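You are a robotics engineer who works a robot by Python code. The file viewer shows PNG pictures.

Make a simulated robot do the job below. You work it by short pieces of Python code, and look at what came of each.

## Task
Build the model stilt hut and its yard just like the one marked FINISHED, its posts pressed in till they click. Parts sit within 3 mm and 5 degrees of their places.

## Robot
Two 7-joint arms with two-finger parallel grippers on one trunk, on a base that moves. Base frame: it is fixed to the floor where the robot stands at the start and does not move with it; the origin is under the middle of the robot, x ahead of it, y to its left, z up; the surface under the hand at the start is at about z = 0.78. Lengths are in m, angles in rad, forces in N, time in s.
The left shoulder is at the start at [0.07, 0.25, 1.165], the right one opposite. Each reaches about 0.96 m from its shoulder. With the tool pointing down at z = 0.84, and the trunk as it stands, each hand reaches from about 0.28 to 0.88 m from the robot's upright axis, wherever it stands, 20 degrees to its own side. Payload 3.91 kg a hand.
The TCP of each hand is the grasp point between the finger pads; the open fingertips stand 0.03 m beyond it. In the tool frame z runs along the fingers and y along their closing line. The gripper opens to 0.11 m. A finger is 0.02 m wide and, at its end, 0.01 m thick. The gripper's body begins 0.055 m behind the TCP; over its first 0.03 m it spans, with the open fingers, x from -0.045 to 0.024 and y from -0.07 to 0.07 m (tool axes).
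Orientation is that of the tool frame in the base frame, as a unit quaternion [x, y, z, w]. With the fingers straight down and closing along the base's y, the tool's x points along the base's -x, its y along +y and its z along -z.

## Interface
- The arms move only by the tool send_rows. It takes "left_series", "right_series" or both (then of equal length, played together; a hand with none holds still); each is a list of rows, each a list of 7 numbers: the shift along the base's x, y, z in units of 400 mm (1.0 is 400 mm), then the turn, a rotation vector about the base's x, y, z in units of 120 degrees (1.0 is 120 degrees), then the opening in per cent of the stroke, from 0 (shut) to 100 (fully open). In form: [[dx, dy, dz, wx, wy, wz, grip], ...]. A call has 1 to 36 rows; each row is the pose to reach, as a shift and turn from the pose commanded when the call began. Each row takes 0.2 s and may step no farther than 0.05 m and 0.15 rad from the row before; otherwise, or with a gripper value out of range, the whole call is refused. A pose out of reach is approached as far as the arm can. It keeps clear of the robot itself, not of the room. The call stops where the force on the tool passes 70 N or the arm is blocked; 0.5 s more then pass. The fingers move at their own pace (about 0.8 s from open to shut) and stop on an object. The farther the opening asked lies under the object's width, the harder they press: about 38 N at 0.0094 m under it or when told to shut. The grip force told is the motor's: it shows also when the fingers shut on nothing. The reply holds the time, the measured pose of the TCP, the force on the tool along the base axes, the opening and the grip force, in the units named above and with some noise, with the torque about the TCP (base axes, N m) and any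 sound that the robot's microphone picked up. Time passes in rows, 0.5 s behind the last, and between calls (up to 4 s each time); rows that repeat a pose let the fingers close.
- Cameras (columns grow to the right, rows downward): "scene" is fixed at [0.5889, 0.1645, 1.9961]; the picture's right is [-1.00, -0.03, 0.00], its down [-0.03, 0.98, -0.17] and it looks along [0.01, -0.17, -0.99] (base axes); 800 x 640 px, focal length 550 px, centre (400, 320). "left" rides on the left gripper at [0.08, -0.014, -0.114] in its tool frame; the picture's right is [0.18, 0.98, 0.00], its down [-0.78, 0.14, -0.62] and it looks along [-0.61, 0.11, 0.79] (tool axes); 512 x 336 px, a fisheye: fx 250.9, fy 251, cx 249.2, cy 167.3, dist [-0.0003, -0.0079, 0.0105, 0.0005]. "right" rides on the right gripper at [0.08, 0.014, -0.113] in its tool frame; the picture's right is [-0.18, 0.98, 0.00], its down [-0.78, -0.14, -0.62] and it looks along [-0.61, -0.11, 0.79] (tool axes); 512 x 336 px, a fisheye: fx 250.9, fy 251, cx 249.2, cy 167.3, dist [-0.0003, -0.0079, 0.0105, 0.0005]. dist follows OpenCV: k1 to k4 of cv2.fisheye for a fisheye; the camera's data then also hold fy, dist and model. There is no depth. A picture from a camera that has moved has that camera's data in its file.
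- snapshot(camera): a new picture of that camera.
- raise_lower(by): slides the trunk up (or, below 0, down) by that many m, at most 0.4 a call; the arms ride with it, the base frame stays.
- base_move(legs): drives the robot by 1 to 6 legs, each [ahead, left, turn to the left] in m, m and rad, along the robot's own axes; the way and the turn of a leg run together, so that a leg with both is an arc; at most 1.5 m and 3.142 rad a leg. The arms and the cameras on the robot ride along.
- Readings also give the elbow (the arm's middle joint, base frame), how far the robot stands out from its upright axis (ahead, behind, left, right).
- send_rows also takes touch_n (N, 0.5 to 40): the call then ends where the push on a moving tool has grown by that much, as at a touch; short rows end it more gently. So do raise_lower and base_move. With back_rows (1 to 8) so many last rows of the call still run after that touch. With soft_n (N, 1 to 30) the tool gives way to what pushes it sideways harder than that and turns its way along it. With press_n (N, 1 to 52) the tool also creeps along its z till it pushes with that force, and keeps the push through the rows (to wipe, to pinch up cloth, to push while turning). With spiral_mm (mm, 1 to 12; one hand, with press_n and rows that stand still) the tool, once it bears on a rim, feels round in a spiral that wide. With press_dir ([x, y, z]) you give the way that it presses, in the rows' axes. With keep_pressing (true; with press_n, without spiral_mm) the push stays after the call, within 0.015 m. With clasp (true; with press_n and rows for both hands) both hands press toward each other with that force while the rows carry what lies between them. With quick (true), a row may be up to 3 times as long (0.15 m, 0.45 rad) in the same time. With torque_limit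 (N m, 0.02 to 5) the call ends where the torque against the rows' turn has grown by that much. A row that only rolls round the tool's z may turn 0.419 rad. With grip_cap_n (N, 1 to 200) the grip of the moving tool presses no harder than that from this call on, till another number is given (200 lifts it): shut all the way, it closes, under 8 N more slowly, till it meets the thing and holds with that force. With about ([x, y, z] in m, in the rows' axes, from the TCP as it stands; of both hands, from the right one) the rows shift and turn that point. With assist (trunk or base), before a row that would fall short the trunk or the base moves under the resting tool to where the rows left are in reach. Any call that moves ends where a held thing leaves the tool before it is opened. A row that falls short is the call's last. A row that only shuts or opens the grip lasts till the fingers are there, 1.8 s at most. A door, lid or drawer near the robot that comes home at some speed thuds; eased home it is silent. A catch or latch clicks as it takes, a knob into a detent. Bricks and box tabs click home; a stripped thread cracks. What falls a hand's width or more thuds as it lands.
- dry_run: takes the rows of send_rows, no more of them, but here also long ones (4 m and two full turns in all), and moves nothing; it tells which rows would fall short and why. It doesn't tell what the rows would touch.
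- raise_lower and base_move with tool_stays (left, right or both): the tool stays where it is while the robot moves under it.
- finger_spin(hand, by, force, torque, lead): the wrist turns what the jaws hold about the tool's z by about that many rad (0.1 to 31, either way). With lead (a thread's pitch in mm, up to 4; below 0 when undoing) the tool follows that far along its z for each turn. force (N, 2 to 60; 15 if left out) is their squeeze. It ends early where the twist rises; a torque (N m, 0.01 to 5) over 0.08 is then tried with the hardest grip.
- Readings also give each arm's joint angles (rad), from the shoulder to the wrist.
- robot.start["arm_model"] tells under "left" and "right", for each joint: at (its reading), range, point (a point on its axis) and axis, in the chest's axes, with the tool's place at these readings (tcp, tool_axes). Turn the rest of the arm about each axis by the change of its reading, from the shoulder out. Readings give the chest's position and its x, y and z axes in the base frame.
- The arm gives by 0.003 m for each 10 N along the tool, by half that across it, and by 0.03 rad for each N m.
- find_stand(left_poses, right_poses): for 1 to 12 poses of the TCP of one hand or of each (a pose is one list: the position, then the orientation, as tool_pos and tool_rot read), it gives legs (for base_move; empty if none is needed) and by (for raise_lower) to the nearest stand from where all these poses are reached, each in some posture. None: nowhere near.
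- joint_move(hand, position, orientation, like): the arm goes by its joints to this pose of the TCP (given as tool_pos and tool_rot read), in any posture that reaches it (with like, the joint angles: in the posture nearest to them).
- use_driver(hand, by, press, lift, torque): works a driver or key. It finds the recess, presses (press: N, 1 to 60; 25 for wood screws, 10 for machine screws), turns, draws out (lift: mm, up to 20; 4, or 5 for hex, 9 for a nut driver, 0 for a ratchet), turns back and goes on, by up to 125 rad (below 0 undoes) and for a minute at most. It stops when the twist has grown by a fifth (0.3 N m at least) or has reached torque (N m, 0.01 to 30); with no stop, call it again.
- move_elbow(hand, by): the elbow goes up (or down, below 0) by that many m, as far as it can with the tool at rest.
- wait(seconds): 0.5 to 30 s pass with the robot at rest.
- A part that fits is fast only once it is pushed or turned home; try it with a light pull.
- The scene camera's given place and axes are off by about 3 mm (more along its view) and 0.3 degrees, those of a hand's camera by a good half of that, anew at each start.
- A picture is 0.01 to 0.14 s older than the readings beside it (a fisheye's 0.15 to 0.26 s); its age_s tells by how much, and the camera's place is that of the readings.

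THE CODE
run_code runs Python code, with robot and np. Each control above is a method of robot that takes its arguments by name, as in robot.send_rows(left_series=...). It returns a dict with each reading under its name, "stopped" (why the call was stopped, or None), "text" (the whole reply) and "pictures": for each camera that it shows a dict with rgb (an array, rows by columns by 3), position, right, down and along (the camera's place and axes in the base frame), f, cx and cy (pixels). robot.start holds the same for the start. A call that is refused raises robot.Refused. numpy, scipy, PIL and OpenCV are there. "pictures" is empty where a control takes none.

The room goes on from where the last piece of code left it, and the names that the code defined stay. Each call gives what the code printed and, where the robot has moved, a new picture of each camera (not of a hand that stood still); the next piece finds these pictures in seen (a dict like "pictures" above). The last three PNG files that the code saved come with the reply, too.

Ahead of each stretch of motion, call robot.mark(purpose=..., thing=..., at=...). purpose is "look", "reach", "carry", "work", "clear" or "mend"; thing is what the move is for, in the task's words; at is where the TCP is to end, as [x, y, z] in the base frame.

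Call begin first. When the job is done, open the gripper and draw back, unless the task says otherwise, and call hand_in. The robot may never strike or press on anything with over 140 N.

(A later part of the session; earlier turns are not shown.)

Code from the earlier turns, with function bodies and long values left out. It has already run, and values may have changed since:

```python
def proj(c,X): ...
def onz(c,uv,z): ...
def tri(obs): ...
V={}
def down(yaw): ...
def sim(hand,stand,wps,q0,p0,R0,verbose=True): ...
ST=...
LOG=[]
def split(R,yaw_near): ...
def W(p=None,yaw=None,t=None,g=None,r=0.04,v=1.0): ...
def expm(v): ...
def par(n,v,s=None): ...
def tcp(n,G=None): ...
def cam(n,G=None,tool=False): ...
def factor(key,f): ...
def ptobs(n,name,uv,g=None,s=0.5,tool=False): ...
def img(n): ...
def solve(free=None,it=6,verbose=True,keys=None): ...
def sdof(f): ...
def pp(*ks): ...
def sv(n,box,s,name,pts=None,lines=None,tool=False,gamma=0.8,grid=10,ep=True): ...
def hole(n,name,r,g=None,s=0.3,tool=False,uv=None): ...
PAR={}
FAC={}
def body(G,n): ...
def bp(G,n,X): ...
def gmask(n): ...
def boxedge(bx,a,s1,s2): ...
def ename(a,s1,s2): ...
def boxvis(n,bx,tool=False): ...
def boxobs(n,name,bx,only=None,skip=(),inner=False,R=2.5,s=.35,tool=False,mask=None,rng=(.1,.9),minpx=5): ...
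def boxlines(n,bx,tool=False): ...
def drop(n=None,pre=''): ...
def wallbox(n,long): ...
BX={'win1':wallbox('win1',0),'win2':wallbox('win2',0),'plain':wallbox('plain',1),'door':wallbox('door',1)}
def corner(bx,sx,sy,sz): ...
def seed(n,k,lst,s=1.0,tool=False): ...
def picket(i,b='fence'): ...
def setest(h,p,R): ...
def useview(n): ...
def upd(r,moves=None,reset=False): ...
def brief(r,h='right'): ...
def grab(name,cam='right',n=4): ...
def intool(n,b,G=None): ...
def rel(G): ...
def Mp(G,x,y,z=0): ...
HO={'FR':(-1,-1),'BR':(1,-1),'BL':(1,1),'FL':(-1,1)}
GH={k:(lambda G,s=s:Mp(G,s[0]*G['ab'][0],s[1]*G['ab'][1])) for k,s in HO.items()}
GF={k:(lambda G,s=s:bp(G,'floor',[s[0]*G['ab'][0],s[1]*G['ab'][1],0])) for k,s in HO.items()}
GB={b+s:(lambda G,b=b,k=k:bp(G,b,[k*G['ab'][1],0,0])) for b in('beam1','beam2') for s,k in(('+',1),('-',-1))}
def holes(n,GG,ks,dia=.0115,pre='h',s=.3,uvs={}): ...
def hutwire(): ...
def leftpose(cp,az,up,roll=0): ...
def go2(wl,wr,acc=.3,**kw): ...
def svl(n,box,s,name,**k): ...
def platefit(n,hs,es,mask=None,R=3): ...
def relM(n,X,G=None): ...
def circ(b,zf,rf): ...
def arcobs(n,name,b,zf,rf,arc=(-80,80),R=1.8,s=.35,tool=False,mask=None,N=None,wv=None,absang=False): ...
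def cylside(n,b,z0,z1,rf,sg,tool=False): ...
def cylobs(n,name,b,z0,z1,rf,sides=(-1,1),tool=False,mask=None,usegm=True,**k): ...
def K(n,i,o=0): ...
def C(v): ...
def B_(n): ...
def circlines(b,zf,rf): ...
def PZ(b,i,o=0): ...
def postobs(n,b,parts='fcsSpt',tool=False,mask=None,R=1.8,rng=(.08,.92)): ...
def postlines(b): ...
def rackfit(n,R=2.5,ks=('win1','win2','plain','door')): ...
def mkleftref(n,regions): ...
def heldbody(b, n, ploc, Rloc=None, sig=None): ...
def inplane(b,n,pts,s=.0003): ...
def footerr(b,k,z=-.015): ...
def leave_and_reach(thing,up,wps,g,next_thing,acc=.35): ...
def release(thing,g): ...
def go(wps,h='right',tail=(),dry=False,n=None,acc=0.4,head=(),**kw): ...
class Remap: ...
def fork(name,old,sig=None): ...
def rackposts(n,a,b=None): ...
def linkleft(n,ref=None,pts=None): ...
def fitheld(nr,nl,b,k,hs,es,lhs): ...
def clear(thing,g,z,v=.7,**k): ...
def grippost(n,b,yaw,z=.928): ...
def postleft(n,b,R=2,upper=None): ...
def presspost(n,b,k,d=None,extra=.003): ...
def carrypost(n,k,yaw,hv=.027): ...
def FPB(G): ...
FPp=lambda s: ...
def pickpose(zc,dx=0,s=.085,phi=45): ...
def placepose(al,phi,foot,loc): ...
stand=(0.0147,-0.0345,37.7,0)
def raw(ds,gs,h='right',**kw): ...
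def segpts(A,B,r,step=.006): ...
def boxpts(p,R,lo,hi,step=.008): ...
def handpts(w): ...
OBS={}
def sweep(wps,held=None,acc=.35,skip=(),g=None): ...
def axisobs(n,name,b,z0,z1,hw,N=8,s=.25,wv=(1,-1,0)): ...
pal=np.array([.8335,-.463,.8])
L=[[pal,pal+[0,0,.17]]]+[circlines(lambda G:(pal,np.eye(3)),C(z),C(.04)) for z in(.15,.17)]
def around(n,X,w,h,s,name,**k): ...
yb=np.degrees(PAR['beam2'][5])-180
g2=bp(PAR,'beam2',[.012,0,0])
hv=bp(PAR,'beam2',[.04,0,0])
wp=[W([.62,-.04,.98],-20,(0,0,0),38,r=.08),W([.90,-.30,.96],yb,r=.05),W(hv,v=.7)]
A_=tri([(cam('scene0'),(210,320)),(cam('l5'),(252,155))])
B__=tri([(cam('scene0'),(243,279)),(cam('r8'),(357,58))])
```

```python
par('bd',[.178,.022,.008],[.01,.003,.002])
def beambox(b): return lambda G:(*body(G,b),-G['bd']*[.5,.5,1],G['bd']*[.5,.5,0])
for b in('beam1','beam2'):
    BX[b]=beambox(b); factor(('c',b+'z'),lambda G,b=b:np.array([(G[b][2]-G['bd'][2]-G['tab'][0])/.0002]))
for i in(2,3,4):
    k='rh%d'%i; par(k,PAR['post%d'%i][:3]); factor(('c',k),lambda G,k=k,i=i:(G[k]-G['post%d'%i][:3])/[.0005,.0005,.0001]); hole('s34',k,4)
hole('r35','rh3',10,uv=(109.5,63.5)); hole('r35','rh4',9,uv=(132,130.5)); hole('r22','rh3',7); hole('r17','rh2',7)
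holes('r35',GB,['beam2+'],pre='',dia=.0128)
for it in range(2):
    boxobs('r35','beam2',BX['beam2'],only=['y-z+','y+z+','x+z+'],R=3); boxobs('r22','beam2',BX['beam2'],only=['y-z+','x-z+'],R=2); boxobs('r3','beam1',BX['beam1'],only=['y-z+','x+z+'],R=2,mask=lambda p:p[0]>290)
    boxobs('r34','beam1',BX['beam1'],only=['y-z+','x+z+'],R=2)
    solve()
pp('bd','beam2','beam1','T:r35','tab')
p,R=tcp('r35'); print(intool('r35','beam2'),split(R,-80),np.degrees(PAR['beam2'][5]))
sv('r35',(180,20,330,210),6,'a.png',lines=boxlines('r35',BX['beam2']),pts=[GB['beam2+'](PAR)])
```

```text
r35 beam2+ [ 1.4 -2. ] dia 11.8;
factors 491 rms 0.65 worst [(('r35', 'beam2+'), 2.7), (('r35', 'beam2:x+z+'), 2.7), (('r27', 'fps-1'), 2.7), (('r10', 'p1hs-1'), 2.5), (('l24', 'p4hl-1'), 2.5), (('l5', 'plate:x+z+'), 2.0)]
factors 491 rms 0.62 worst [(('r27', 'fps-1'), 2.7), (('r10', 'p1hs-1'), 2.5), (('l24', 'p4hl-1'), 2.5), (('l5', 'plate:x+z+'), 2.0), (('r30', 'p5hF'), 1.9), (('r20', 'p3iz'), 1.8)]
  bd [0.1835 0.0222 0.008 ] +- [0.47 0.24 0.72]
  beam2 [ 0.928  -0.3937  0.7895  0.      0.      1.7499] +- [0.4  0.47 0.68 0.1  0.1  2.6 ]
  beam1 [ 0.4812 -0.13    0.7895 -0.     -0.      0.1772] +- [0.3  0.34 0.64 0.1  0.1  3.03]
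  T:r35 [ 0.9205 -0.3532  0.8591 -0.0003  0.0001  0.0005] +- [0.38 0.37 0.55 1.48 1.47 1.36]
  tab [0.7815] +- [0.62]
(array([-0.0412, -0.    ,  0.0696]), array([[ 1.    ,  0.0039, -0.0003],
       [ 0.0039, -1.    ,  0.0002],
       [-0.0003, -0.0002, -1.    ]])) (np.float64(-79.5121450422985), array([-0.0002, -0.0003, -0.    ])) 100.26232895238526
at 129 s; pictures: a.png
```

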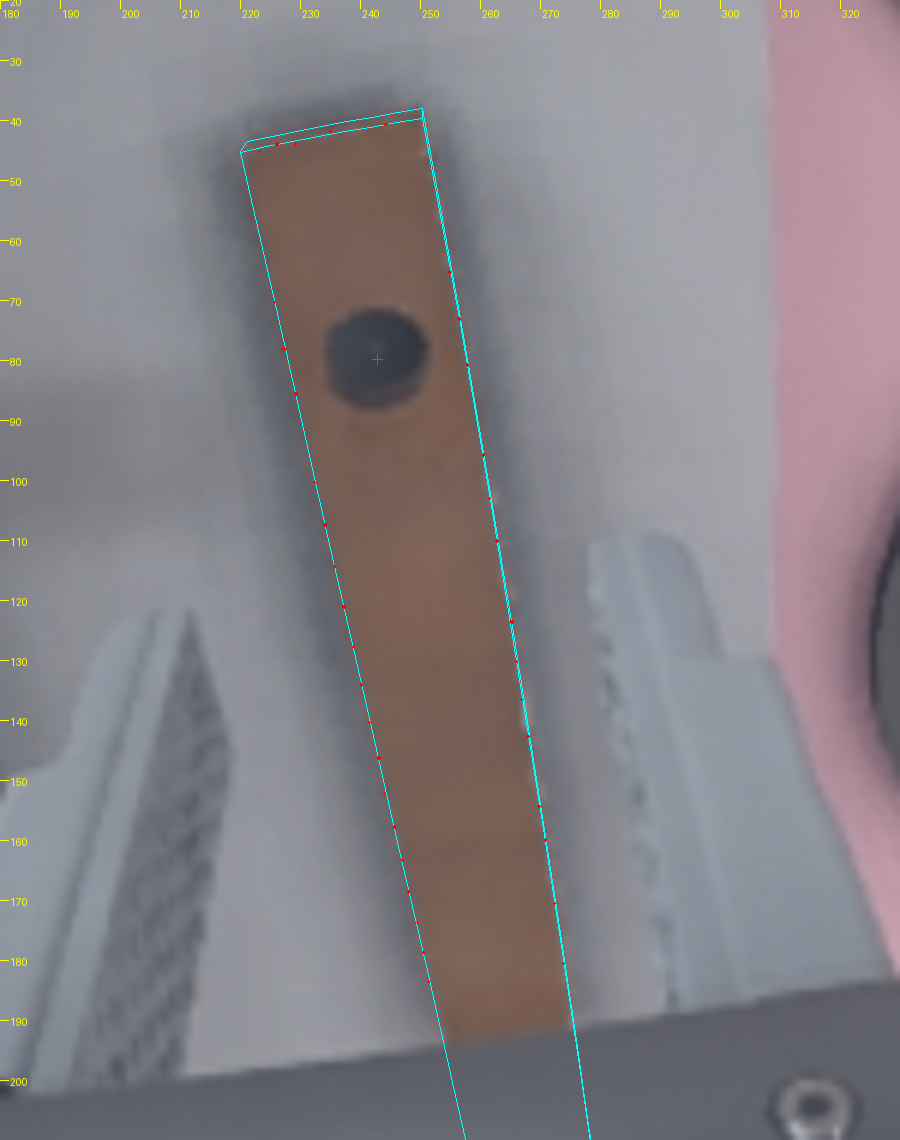

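```python
useview('r35'); yb=np.degrees(PAR['beam2'][5])-180
g2=bp(PAR,'beam2',[.012,0,0]); g2[2]=.8120; m=bp(PAR,'beam2',[.034,0,0]); m[2]=.826
wp=[W(m,yb,(0,0,0),34,v=.4,r=.008),W(g2,g=32,v=.3)]; sweep(wp,acc=.2)
robot.mark(purpose='reach',thing='beam',at=[float(x) for x in g2])
r=go(wp,acc=.2,tail=[0])
grab('r36'); grab('s36','scene')
sv('r36',(180,0,330,210),5.5,'a.png',lines=boxlines('r36',BX['beam2']),pts=[GB['beam2+'](PAR)])
```

```text
6 rows; nearest: [((0.013, 3), ('hand', 'palm'))]
grip [38, 36, 34, 33, 32, 32, 0]
t 130.8 stop: None | est [ 0.9259 -0.3819  0.812 ] -79.74 read [ 0.9241 -0.3816  0.8101] yaw -80.02 tilt [ 0.09 -0.07] 
    F [-0.8, -0.3, 3.0] Tq [0.05, -0.03, 0.02] w 0.0208 gf 38.1 q [1.309, 1.199, -1.784, 0.644, -1.25, 1.22, -1.689] elb [0.5701, -0.3853, 1.1227]
at 131 s; pictures: scene, right, a.png
```

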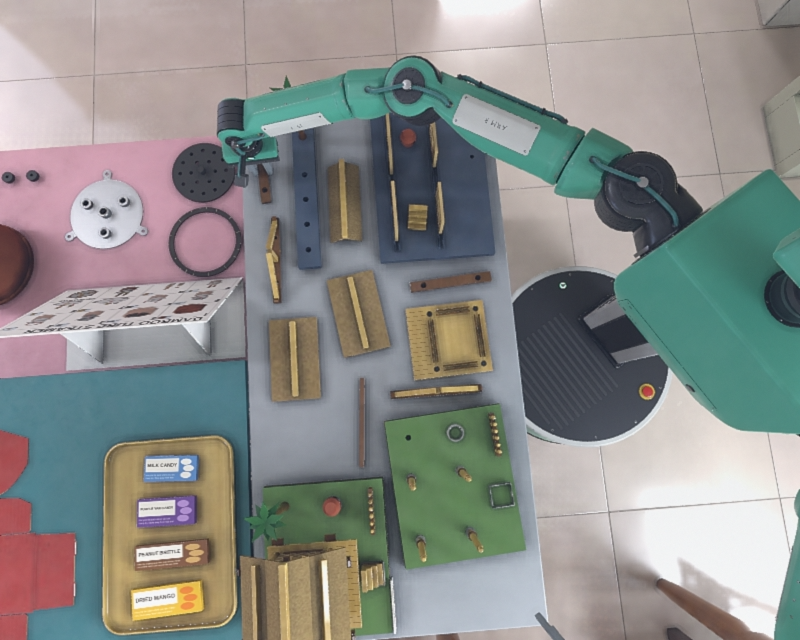

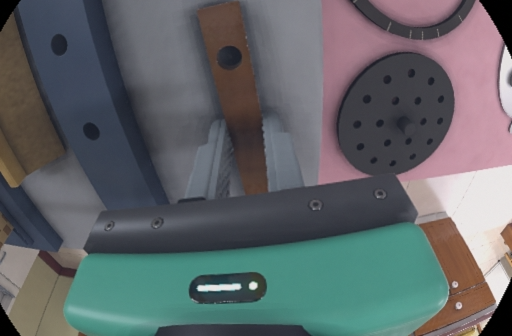

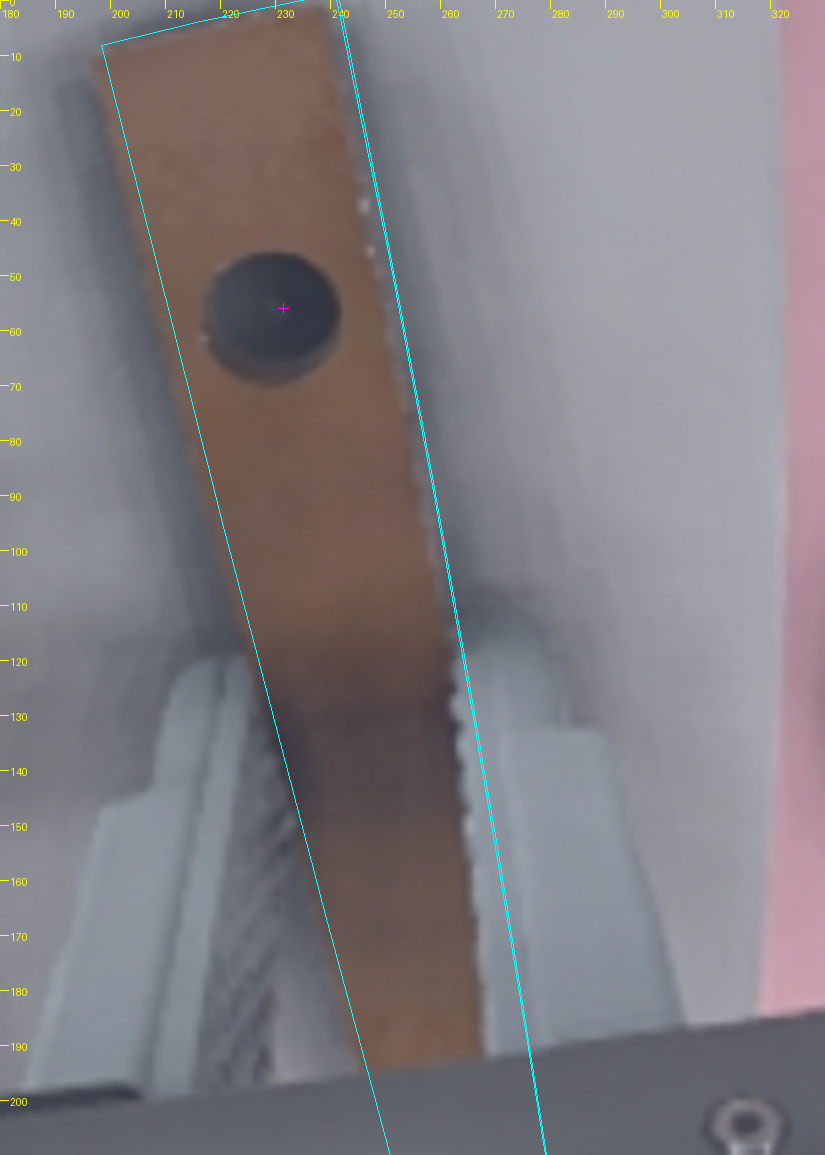

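```python
hole('r36','rh3',11,uv=(59,44.5)); hole('r36','rh4',10.5,uv=(91.5,131)); solve(free=['T:r36']); useview('r36'); p,R=tcp('r36'); pp('T:r36')
# beam in the tool frame
par('bh2',[-.0115,0,.022,0,0,0],[.003,.0005,.0008,.004,.006,.004]); par('hr',[.0065],[.0005])
def inhand(b,n=None):
    def f(G):
        x=G[b]; Rl=expm(x[3:])@np.diag([1.,-1,-1])
        if n is None: return x[:3],Rl
        p,R=tcp(n,G); return p+R@x[:3],R@Rl
    return f
def shifted(bf,d): return lambda G:(lambda p,R:(p+R@np.array(d(G) if callable(d) else d),R))(*bf(G))
def beamhand(n,b):
    bx=lambda G:(*inhand(b)(G),-G['bd']*[.5,.5,1],G['bd']*[.5,.5,0])
    for it in range(2):
        arcobs(n,b+'hole',shifted(inhand(b),lambda G:[G['ab'][1],0,0]),C(0.),K('hr',0),(0,345),R=2.5,tool=True,N=24,s=.2)
        boxobs(n,b,bx,only=['y-z+','y+z+','x+z+'],R=2.5,tool=True,mask=lambda p:p[1]<108,rng=(.1,.97))
        solve(free=[b,'hr'])
    return bx
bx=beamhand('r36','bh2'); pp('bh2','hr')
MY=np.degrees(PAR['M'][5]); Rt=down(MY-90); c_=Mp(PAR,PAR['ab'][0],0,.1554+.007+.008); tgt=c_-Rt@PAR['bh2'][:3]; print(tgt)
HELD=boxpts(*bx(PAR))
wp=[W(p+[0,.004,.014],v=.3,r=.005),W(p+[-.003,.04,.05],v=.5,r=.015),W([.895,-.30,.97],v=.9,r=.05),W([.72,.0,1.04],r=.1),W(tgt+[0,0,.04],MY-90,(0,0,0),r=.035),W(tgt,v=.4)]
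sweep(wp,HELD,g=.022); go(wp,dry=True,acc=.3)
```

```text
factors 2 rms 0.32 worst []
  T:r36 [ 0.9241 -0.3821  0.8112  0.0002  0.0004 -0.0002] +- [0.35 0.22 0.42 1.47 1.47 1.42]
factors 4 rms 1.45 worst [(('r36', 'bh2hole'), 2.6)]
factors 4 rms 1.19 worst [(('r36', 'bh2:x+z+'), 1.5)]
  bh2 [-0.0118 -0.0003  0.0211 -0.0003  0.0032 -0.0022] +- [0.1  0.19 0.53 3.99 5.57 2.93]
  hr [0.0069] +- [0.07]
[0.5452 0.3719 0.9966]
26 rows; nearest: [((0.005, 25), ('held', 'postBL')), ((0.005, 25), ('held', 'postBR')), ((0.006, 1), ('hand', 'palm')), ((0.022, 2), ('held', 'truss2')), ((0.037, 25), ('hand', 'postBL')), ((0.044, 21), ('hand', 'postBR'))]
26 rows: every row is in reach
at 131 s; pictures: scene
```

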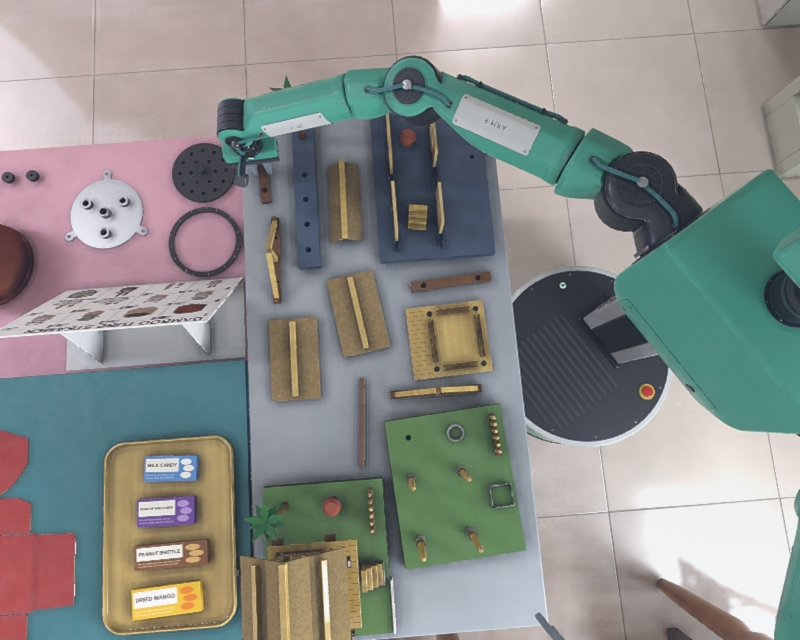

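```python
wp[0]=W(p+[0.001,.008,.010],v=.3,r=.005); wp[1]=W(p+[.001,.045,.042],v=.5,r=.012); wp[2]=W([.90,-.295,.97],v=.9,r=.05)
sweep(wp,HELD,g=.022)
robot.mark(purpose='carry',thing='beam',at=[float(x) for x in tgt])
r=go(wp,acc=.3)
grab('r37'); grab('l37','left',8); grab('s37','scene')
par('po',np.zeros(8),[.0005]*8)
def SP(k):
    i=list(HO).index(k)
    def f(G):
        p,R=body(G,'M'); o=G['po'][2*i:2*i+2]/.15; return GH[k](G),R@expm([-o[1],o[0],0])
    return f
def splines(k): return [circlines(SP(k),zf,K('pd',ri)) for zf,ri in((C(0.),0),(K('pd',5),4),(K('pd',7),6))]
def bxw(b,n): return lambda G:(*inhand(b,n)(G),-G['bd']*[.5,.5,1],G['bd']*[.5,.5,0])
linkleft('l37')
sv('r37',(40,0,360,210),4.3,'a.png',lines=sum([splines(k) for k in HO],[])+boxlines('r37',BX['plate']),pts=[GH['palm'](PAR)])
svl('l37',(150,60,310,190),7,'b.png',lines=sum([splines(k) for k in HO],[])+boxlines('l37',bxw('bh2','r37')))
```

```text
26 rows; nearest: [((0.005, 25), ('held', 'postBL')), ((0.005, 25), ('held', 'postBR')), ((0.011, 1), ('hand', 'palm')), ((0.015, 2), ('held', 'truss2')), ((0.037, 25), ('hand', 'postBL')), ((0.044, 21), ('hand', 'postBR'))]
grip [0, 0, 0, 0, 0, 0, 0, 0, 0, 0, 0, 0, 0, 0, 0, 0, 0, 0, 0, 0, 0, 0, 0, 0, 0, 0]
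t 137.2 stop: None | est [0.5452 0.3719 0.9966] -79.55 read [0.5476 0.3728 0.9965] yaw -79.45 tilt [-0.4  -0.12] 
    F [0.3, 0.3, -0.2] Tq [0.0, -0.04, 0.0] w 0.0208 gf 38.2 q [1.688, 0.202, -1.709, 1.26, -1.429, 1.501, -0.051] elb [0.5697, 0.0007, 1.2118]
left link 34 shift [ 0.1  -0.07] res 0.10 moved [-0.0004  0.      0.0003]
at 137 s; pictures: scene, right, a.png, b.png
```

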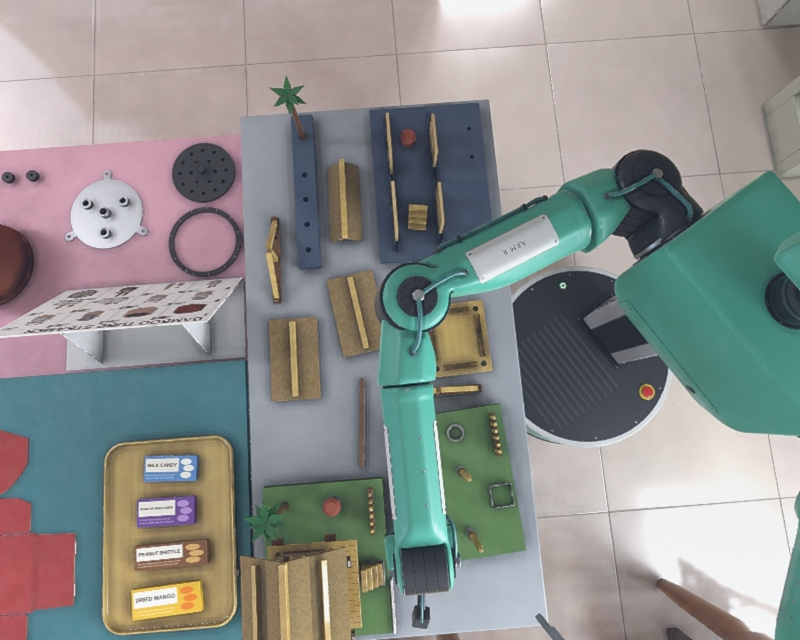

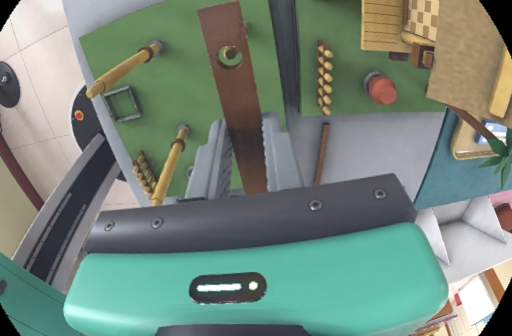

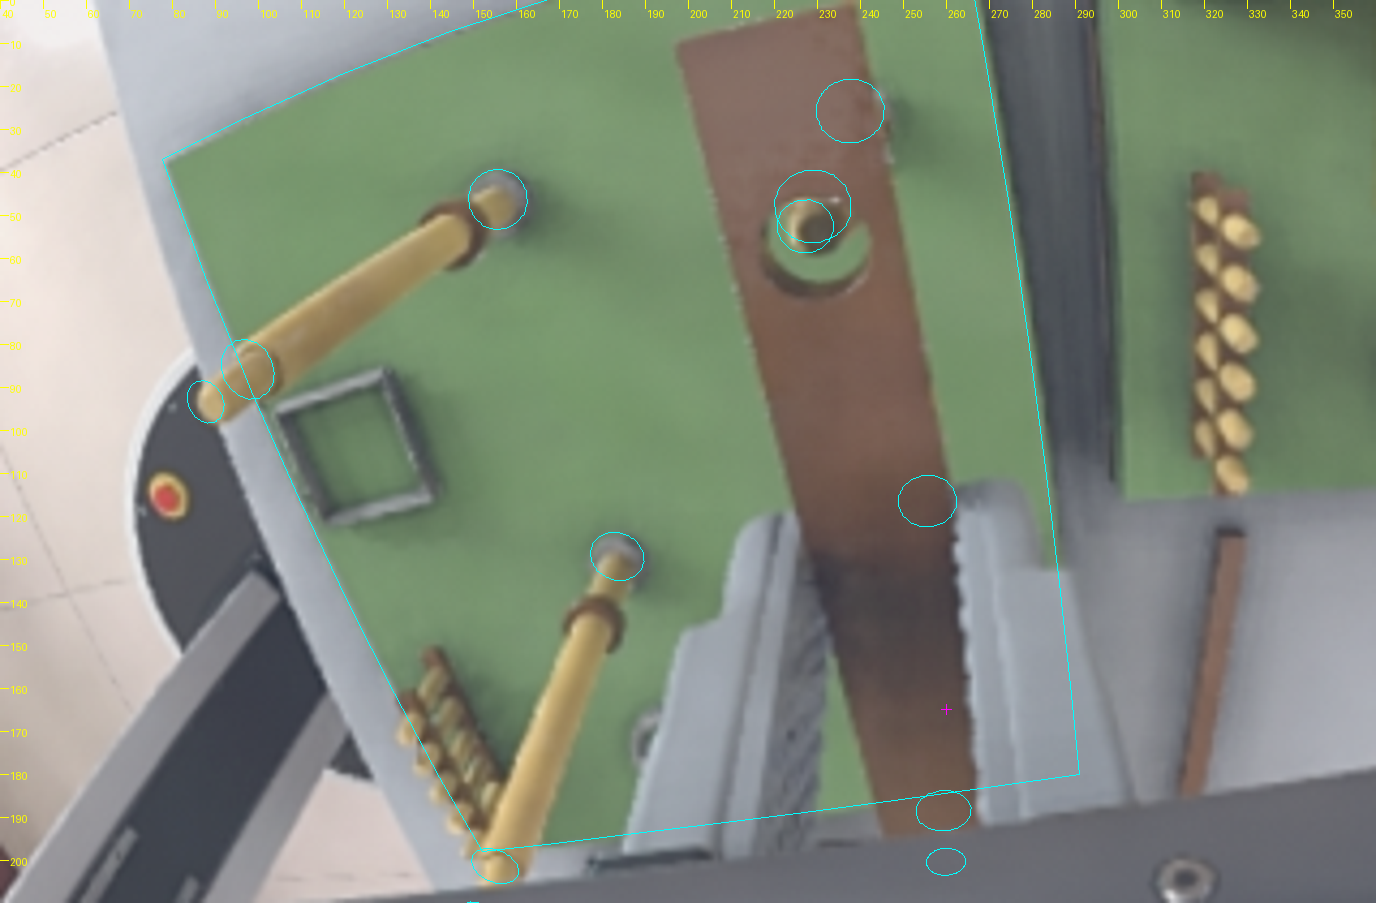

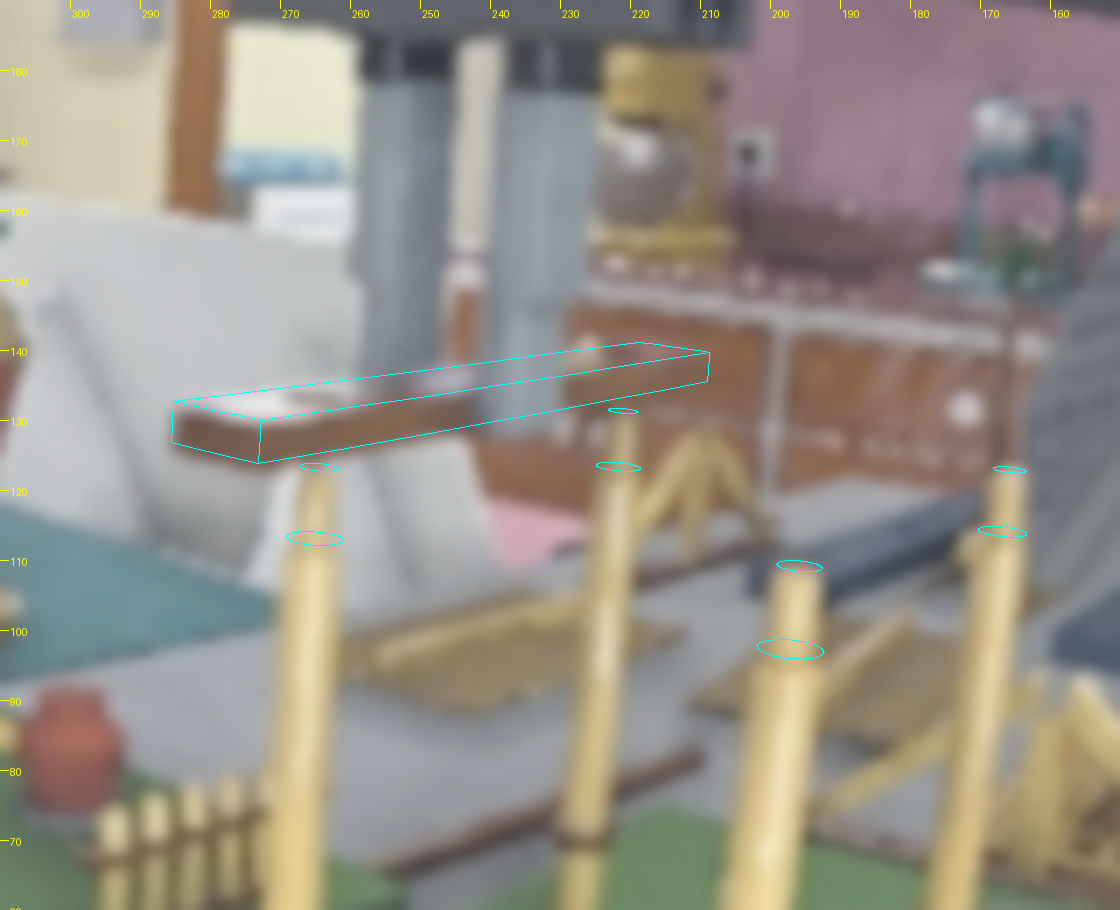

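```python
def standobs(n,k,parts='fst',R=2,mask=None,z=(.055,.132),usegm=True):
    bb=SP(k)
    if 'f' in parts: arcobs(n,'F'+k,bb,C(0.),C(.010),(-70,70),R=R,s=.6,mask=mask)
    if 's' in parts: cylobs(n,'S'+k,bb,C(z[0]),C(z[1]),K('pd',4),R=R,mask=mask,s=.35,usegm=usegm)
    if 'p' in parts: cylobs(n,'P'+k,bb,K('pd',5,.004),K('pd',7,-.002),K('pd',6),R=R,mask=mask,s=.4)
    if 't' in parts: arcobs(n,'T'+k,bb,K('pd',7,-.001),K('pd',6),(115,245),R=R,mask=mask,s=.5)
platefit('r26',['palm'],['x+z+','y-z+','y+z+'],mask=lambda p:not(235<p[0]<258) and not(352<p[0]<400 and p[1]>70))
platefit('r16',['BR','palm'],['x+z+','y+z+'],mask=lambda p:not(235<p[0]<262))
linkleft('l34')
for it in range(2):
    standobs('r26','BR','st'); standobs('r26','BL','s',z=(.055,.10)); standobs('r16','BL','st'); standobs('r24','BL','st'); standobs('r34','FR','s'); standobs('r34','BR','s',z=(.005,.033))
    for k in HO: cylobs('l34','S'+k,SP(k),C(.095),C(.132),K('pd',4),R=2,s=.5)
    standobs('r37','FL','spt',R=3-it); standobs('r37','FR','s',R=3-it,z=(.05,.11),mask=lambda p:p[1]<175)
    boxobs('r37','plate',BX['plate'],only=['x+z+','y+z+','x-z+'],R=2,rng=(.03,.97),mask=lambda p:p[1]<110 and not(190<p[0]<255) and not(85<p[0]<110 and p[1]>75))
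    arcobs('r37','TBL',SP('BL'),K('pd',7,-.001),K('pd',6),(120,240),R=3-it,s=.4)
    solve()
beamhand('r37','bh2'); pp('bh2','po','pd','T:r37','M')
def beamerr(n,b,ks,z=.15):
    out=[]
    for s,k in zip((1,-1),ks):
        y,sd=sdof(lambda G:body(G,'M')[1].T@(shifted(inhand(b,n),[s*G['ab'][1],0,-G['bd'][2]])(G)[0]-shifted(SP(k),[0,0,z])(G)[0])); print(k,'err (M axes) mm',(y*1000).round(2),(sd*1000).round(2)); out.append(y)
    return np.array(out)
E=beamerr('r37','bh2',('BL','BR'),PAR['pd'][7])
sv('r37',(70,20,260,130),7,'a.png',lines=sum([splines(k) for k in HO],[])+[circlines(shifted(inhand('bh2','r37'),[PAR['ab'][1],0,0]),C(z),K('hr',0)) for z in(0,-.008)])
```

```text
r26 palm [0.7 0.1] dia 11.0;
   r26 palm [ 0. -0.] dia 11.0;
   r16 BR [-0.6 -0.8] dia 10.7;   r16 palm [-0.8 -0.5] dia 10.7;
   r16 BR [-0.1 -0.2] dia 10.7;   r16 palm [-0.2  0.1] dia 10.7;
left link 25 shift [ 0.32 -0.28] res 0.08 moved [-0.0002 -0.0005  0.0006]
factors 543 rms 0.72 worst [(('r24', 'SBL-1'), 2.9), (('r27', 'fps-1'), 2.7), (('r26', 'TBR'), 2.6), (('r10', 'p1hs-1'), 2.5), (('r37', 'PFL+1'), 2.5), (('r26', 'SBR+1'), 2.5)]
factors 543 rms 0.72 worst [(('r26', 'SBR+1'), 3.9), (('r24', 'SBL-1'), 3.0), (('r27', 'fps-1'), 2.7), (('r16', 'SBL+1'), 2.6), (('r10', 'p1hs-1'), 2.5), (('l34', 'SFR-1'), 2.4)]
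factors 8 rms 1.95 worst [(('r37', 'bh2hole'), 4.8)]
factors 8 rms 1.95 worst [(('r37', 'bh2hole'), 4.8)]
  bh2 [-0.012  -0.0002  0.0215 -0.0001  0.002  -0.0031] +- [0.07 0.16 0.47 3.99 5.48 2.54]
  po [-0.0001  0.      0.0001  0.0004  0.0005  0.0002 -0.0001 -0.0004] +- [0.34 0.4  0.31 0.31 0.23 0.24 0.31 0.25]
  pd [0.0093 0.0032 0.008  0.043  0.0058 0.1413 0.0038 0.156 ] +- [0.16 1.09 2.   0.48 0.03 0.93 0.05 0.39]
  T:r37 [ 0.5457  0.3727  0.9963 -0.0001 -0.0008 -0.0006] +- [0.31 0.35 0.44 1.32 1.18 1.24]
  M [ 0.4958  0.3509  0.805  -0.     -0.      0.1826] +- [0.22 0.21 0.36 0.1  0.1  0.92]
BL err (M axes) mm [0.19 0.04 5.74] [0.07 0.09 0.4 ]
BR err (M axes) mm [ 0.84 -0.14  6.33] [0.31 0.09 0.71]
at 137 s; pictures: a.png
```

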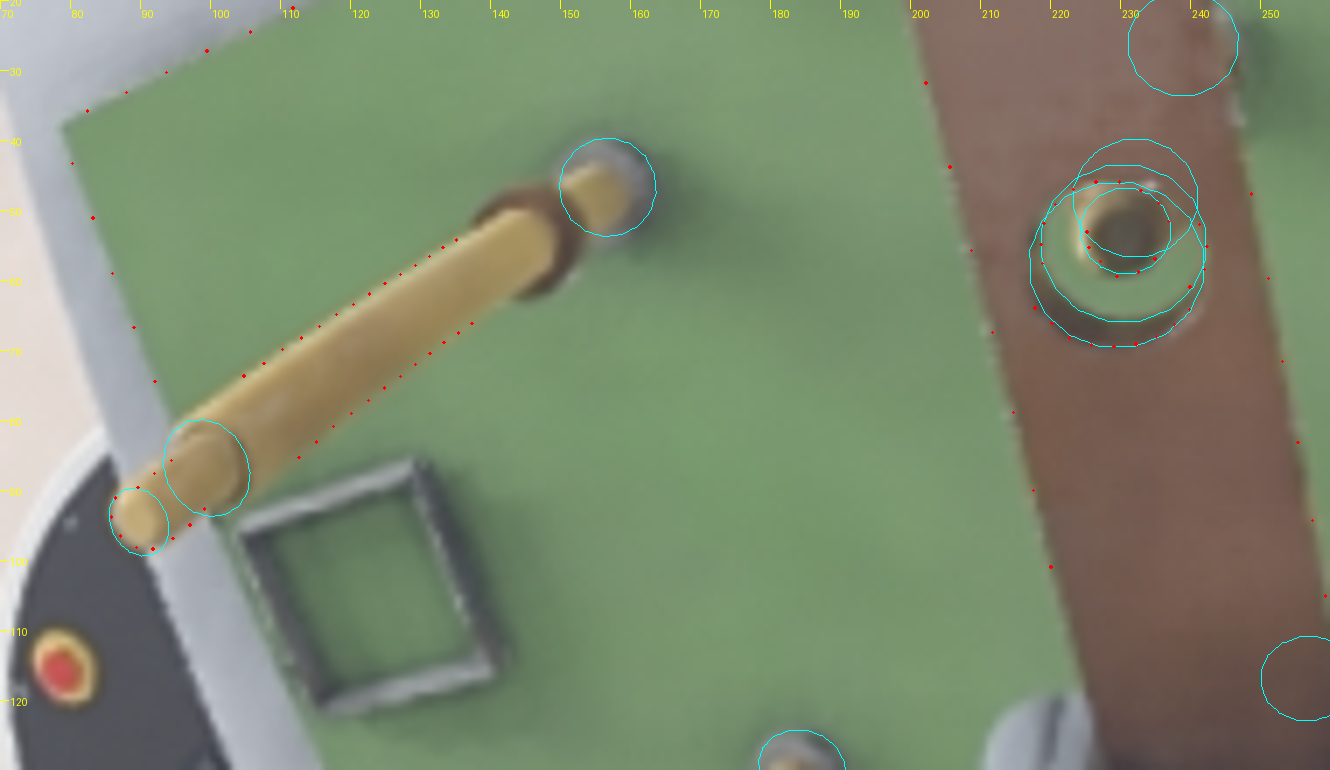

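```python
arcobs('r37','TBL',SP('BL'),K('pd',7,-.001),K('pd',6),(-170,-95),R=2,s=.4); ptobs('r37','TBLc',(229.5,52.8),lambda G:shifted(SP('BL'),[0,0,G['pd'][7]])(G)[0],.4); FAC.pop(('r37','TBL'),None); FAC.pop(('r37','bh2hole'))
solve(); E=beamerr('r37','bh2',('BL','BR'),PAR['pd'][7])
def corr(n,b,E):
    # shift and yaw that put both holes on their posts
    useview(n); p,R=tcp(n); QM=body(PAR,'M')[1]; dyaw=(E[0,0]-E[1,0])/(2*PAR['ab'][1]); cen=inhand(b,n)(PAR)[0]
    d=-QM@np.r_[E[:,:2].mean(0),0]-np.cross([0,0,dyaw],cen-p); return p,d,np.degrees(dyaw)
p,d,dy=corr('r37','bh2',E); print(d,dy); h=E[:,2].mean()+.015
tgt=p+d+[0,0,-h-.012]
robot.mark(purpose='carry',thing='beam',at=[float(x) for x in tgt])
r=go([W(p+d+[0,0,-.003],ST['right']['yaw']+dy,v=.06,r=.001),W(p+d+[0,0,-h+.003],v=.09,r=0),W(p+d+[0,0,-h-.005],v=.028,r=0),W(tgt,v=.06)],touch_n=3,acc=.1)
grab('r38'); grab('l38','left',8)
sv('r38',(200,25,265,90),16,'a.png'); svl('l38',(150,60,310,190),7,'b.png')
```

```text
factors 546 rms 0.72 worst [(('r26', 'SBR+1'), 3.9), (('r24', 'SBL-1'), 3.0), (('r27', 'fps-1'), 2.7), (('r16', 'SBL+1'), 2.6), (('r10', 'p1hs-1'), 2.5), (('l34', 'SFR-1'), 2.4)]
BL err (M axes) mm [ 0.92 -0.2   5.74] [0.23 0.29 0.97]
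BR err (M axes) mm [ 1.18 -0.32  6.3 ] [0.49 0.44 1.11]
[-0.0011  0.0001 -0.    ] -0.12453780854596651
grip [0, 0, 0, 0, 0, 0, 0, 0, 0, 0, 0, 0, 0, 0, 0]
t 140.5 stop: None | est [0.545  0.3727 0.9634] -79.77 read [0.5458 0.3727 0.9639] yaw -79.54 tilt [-0.41  0.04] 
    F [-0.6, -0.7, 0.2] Tq [0.04, -0.02, -0.05] w 0.0208 gf 38.0 q [1.646, 0.201, -1.73, 1.262, -1.459, 1.461, -0.045] elb [0.5719, 0.0011, 1.1935]
at 140 s; pictures: scene, right, a.png, b.png
```

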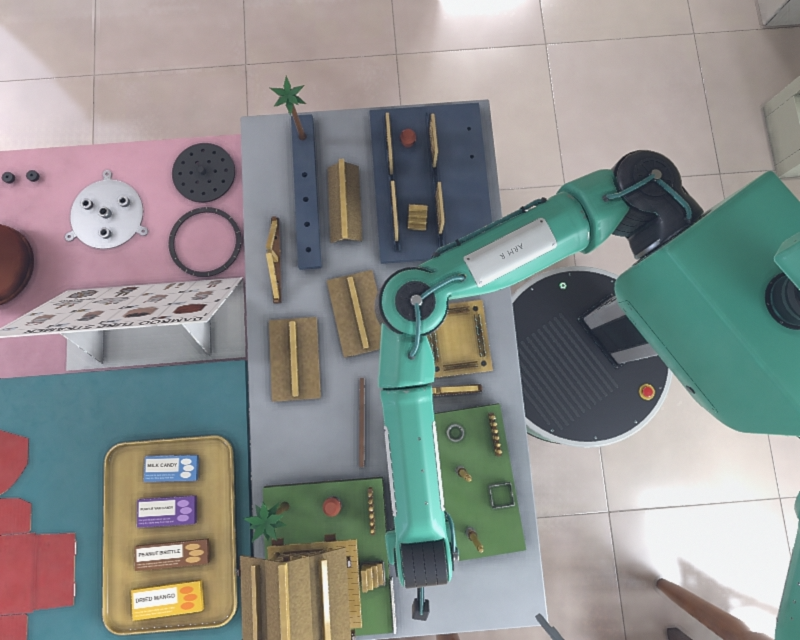

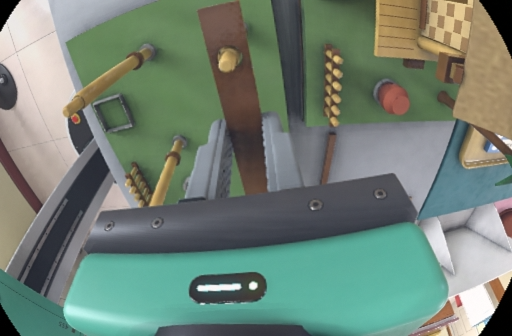

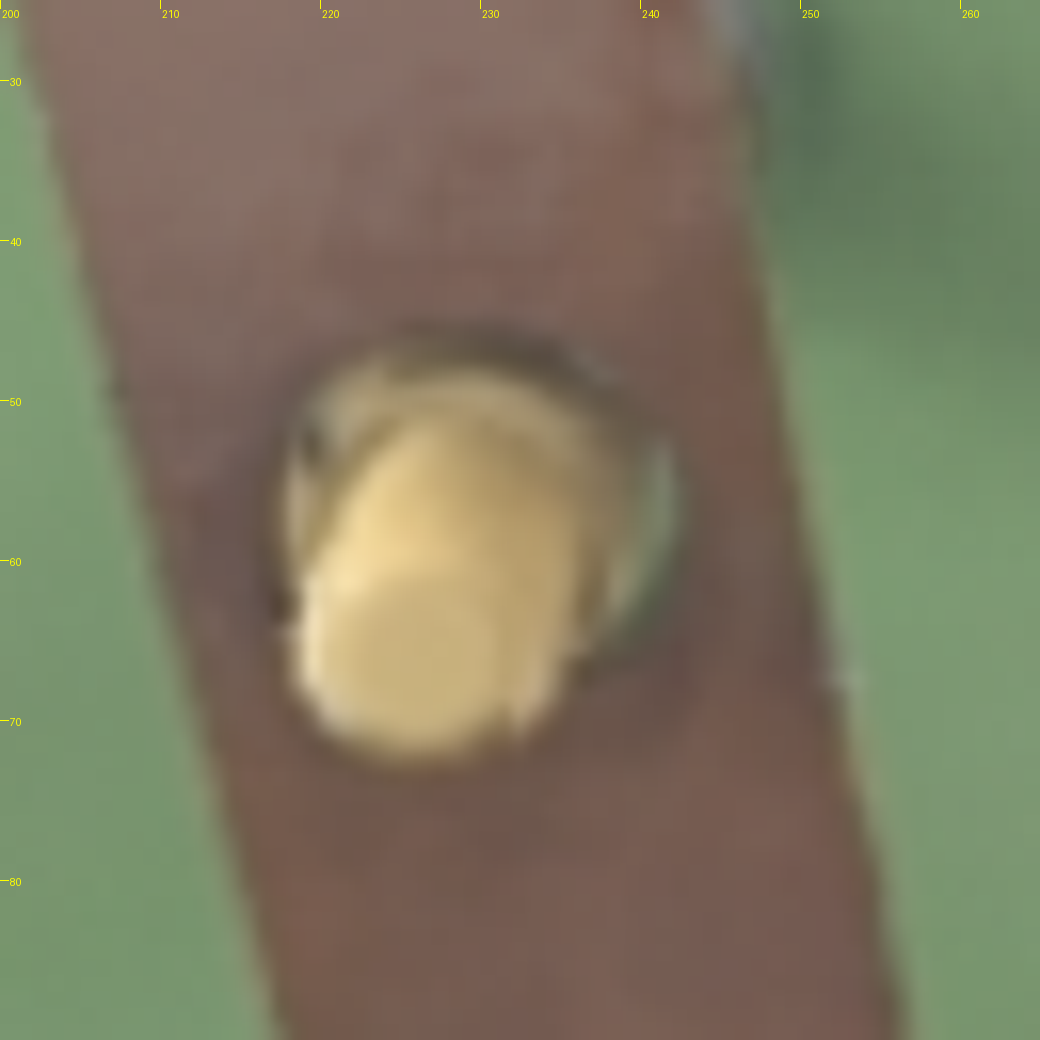

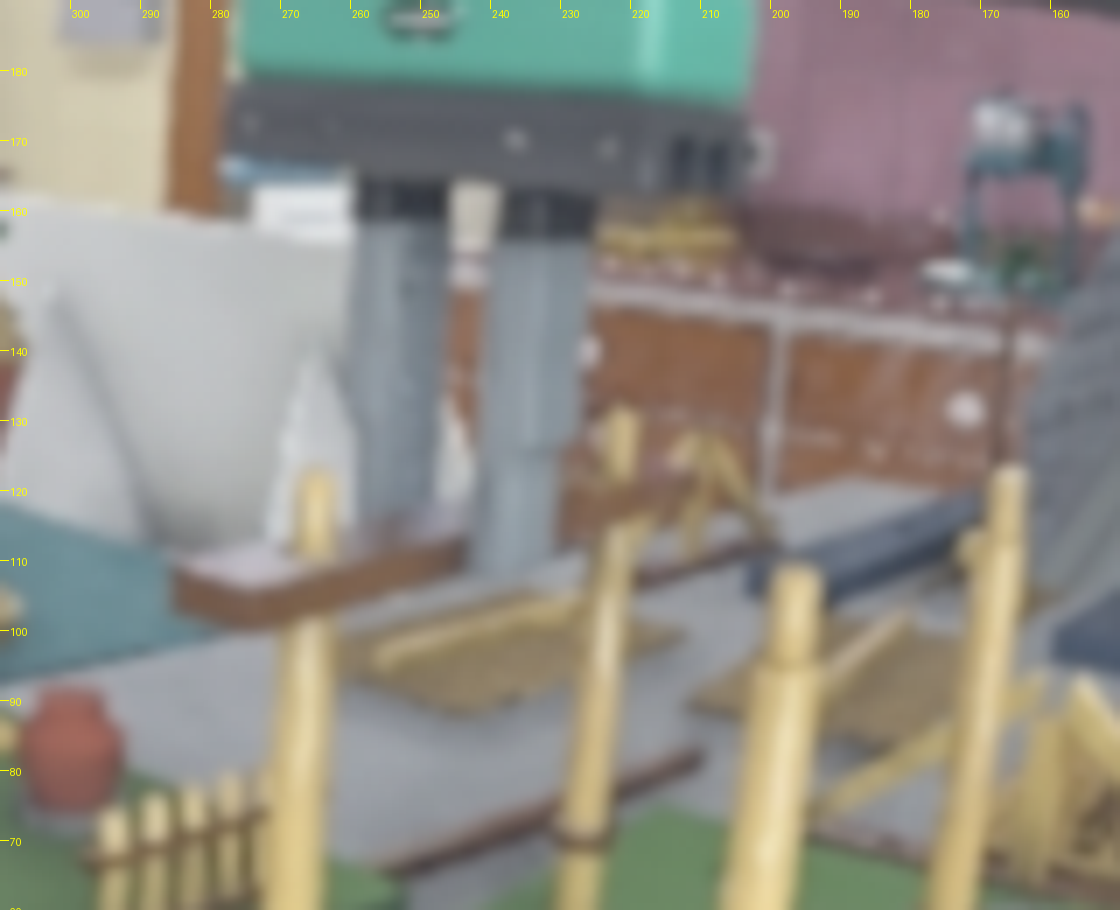

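```python
p=ST['right']['p'].copy(); tgt=p+[0,0,-.092]
robot.mark(purpose='carry',thing='beam',at=[float(x) for x in p+[0,0,-.088]])
r=go([W(p+[0,0,-.080],v=.108,r=0),W(tgt,v=.04)],touch_n=5,acc=.1)
grab('r39'); grab('l39','left',8)
svl('l39',(150,20,310,150),7,'b.png')
```

```text
grip [0, 0, 0, 0, 0, 0, 0, 0, 0, 0, 0, 0, 0, 0, 0, 0, 0, 0, 0, 0, 0, 0, 0, 0]
t 145.8 stop: stopped in row 24 (right hand): the force on the tool changed by as much as was asked; the commanded pose now lies on the row's line, as far along as the tool got | est [0.5465 0.3717 0.877 ] -79.45 read [0.5465 0.3717 0.877 ] yaw -79.45 tilt [ 0.18 -0.15] 
    F [-0.3, 0.3, 0.9] Tq [0.06, -0.01, 0.0] w 0.0208 gf 37.8 q [1.531, 0.188, -1.78, 1.234, -1.539, 1.351, -0.051] elb [0.5698, 0.0063, 1.1495]
   > stopped in row 24 (right hand): the force on the tool changed by as much as was asked; the commanded pose now lies on the row's line, as far along as the tool got
at 146 s; pictures: scene, right, b.png
```

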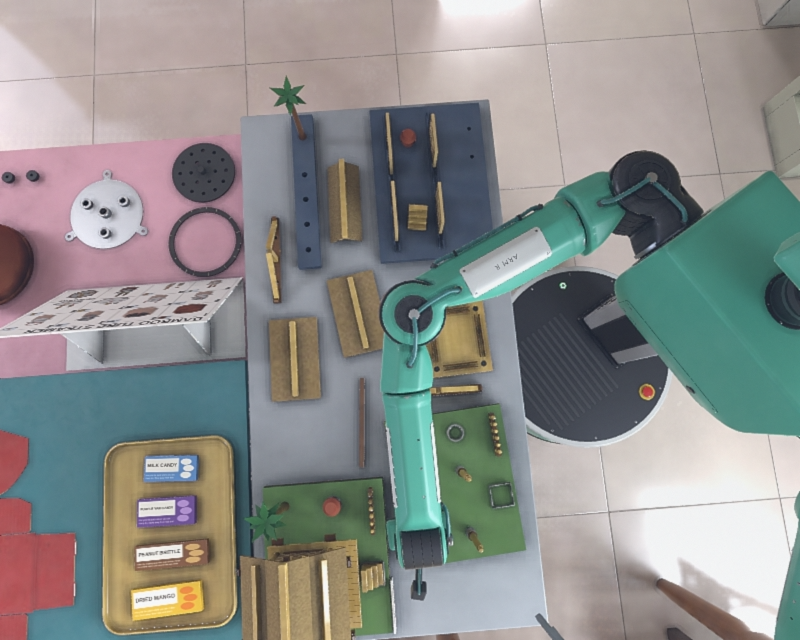

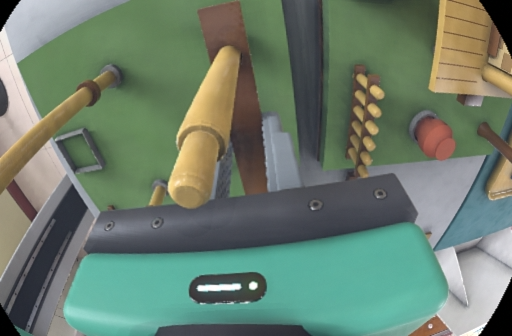

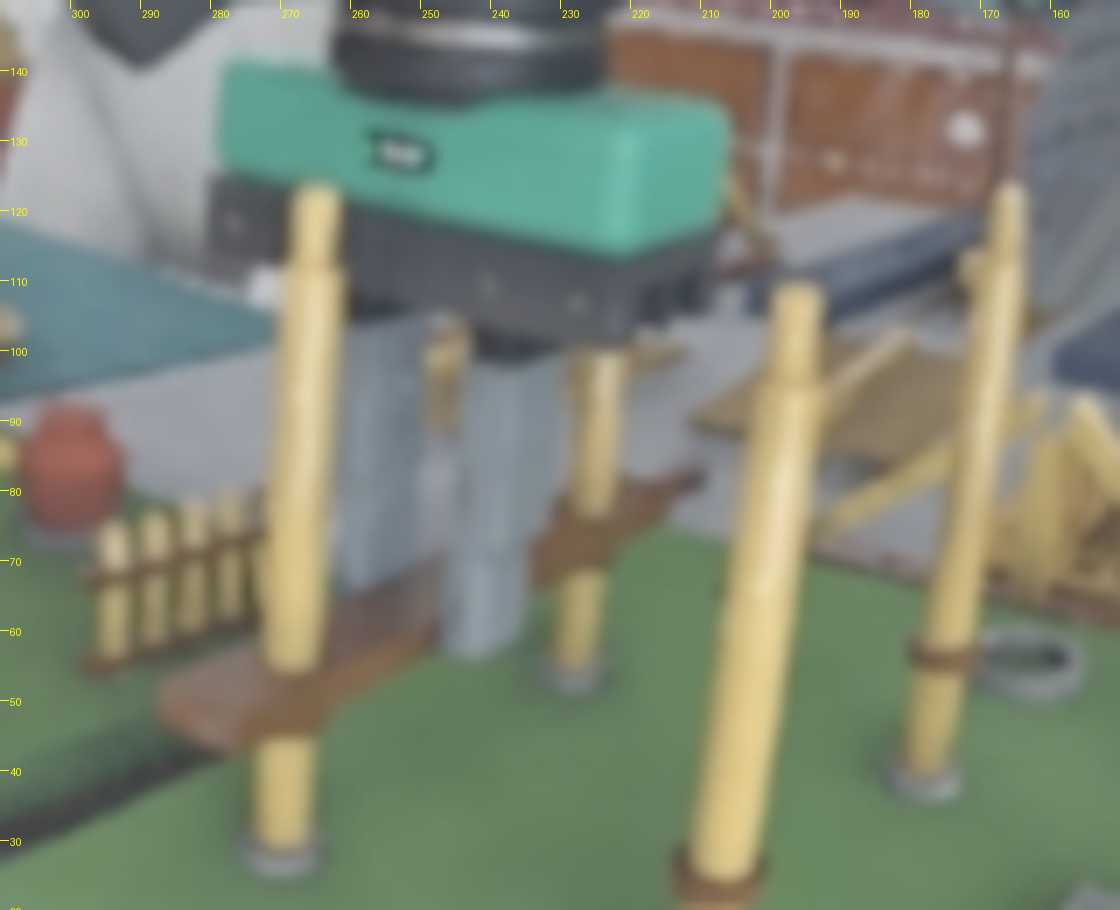

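```python
p=ST['right']['p'].copy()
robot.mark(purpose='clear',thing='beam',at=[float(p[0]),float(p[1]),float(p[2]+.1)])
r=raw([[0,0,0]],[34])
r=robot.raise_lower(by=0.1,tool_stays='left'); upd(r,reset=True); brief(r); brief(r,'left'); print(r['chest position'])
grab('r40'); grab('l40','left',8); linkleft('l40')
svl('l40',(150,0,310,150),7,'b.png')
```

```text
t 146.5 stop: None | est [0.5465 0.3717 0.877 ] -79.45 read [0.5463 0.3714 0.8768] yaw -79.45 tilt [ 0.01 -0.16] 
    F [0.8, 0.5, 0.3] Tq [-0.03, -0.02, -0.03] w 0.0379 gf 0.1 q [1.531, 0.188, -1.78, 1.234, -1.539, 1.351, -0.051] elb [0.5698, 0.0063, 1.1495]
t 148.6 stop: None | est [0.5456 0.3717 0.977 ] -79.45 read [0.5456 0.3717 0.977 ] yaw -79.45 tilt [ 0.01 -0.16] 
    F [0.1, -1.6, 0.0] Tq [-0.02, -0.03, -0.01] w 0.0379 gf 0.2 q [1.532, 0.187, -1.78, 1.232, -1.538, 1.353, -0.051] elb [0.5693, 0.0075, 1.2462]
t 148.6 stop: None | est [0.3745 0.5519 1.0219] -52.05 read [0.3745 0.5519 1.0219] yaw -52.05 tilt [-37.39 -34.74] 
    F [-0.4, 0.6, 0.1] Tq [0.02, 0.0, 0.0] w 0.1101 gf 0.1 q [0.834, 0.827, -0.757, 1.522, 1.847, -1.279, -1.162] elb [-0.0842, 0.5626, 1.0882]
[0.0179, -0.0321, 1.2669]
left link 31 shift [-0.03 -0.22] res 0.11 moved [-0.0003  0.0005  0.0003]
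at 149 s; pictures: scene, right, b.png
```

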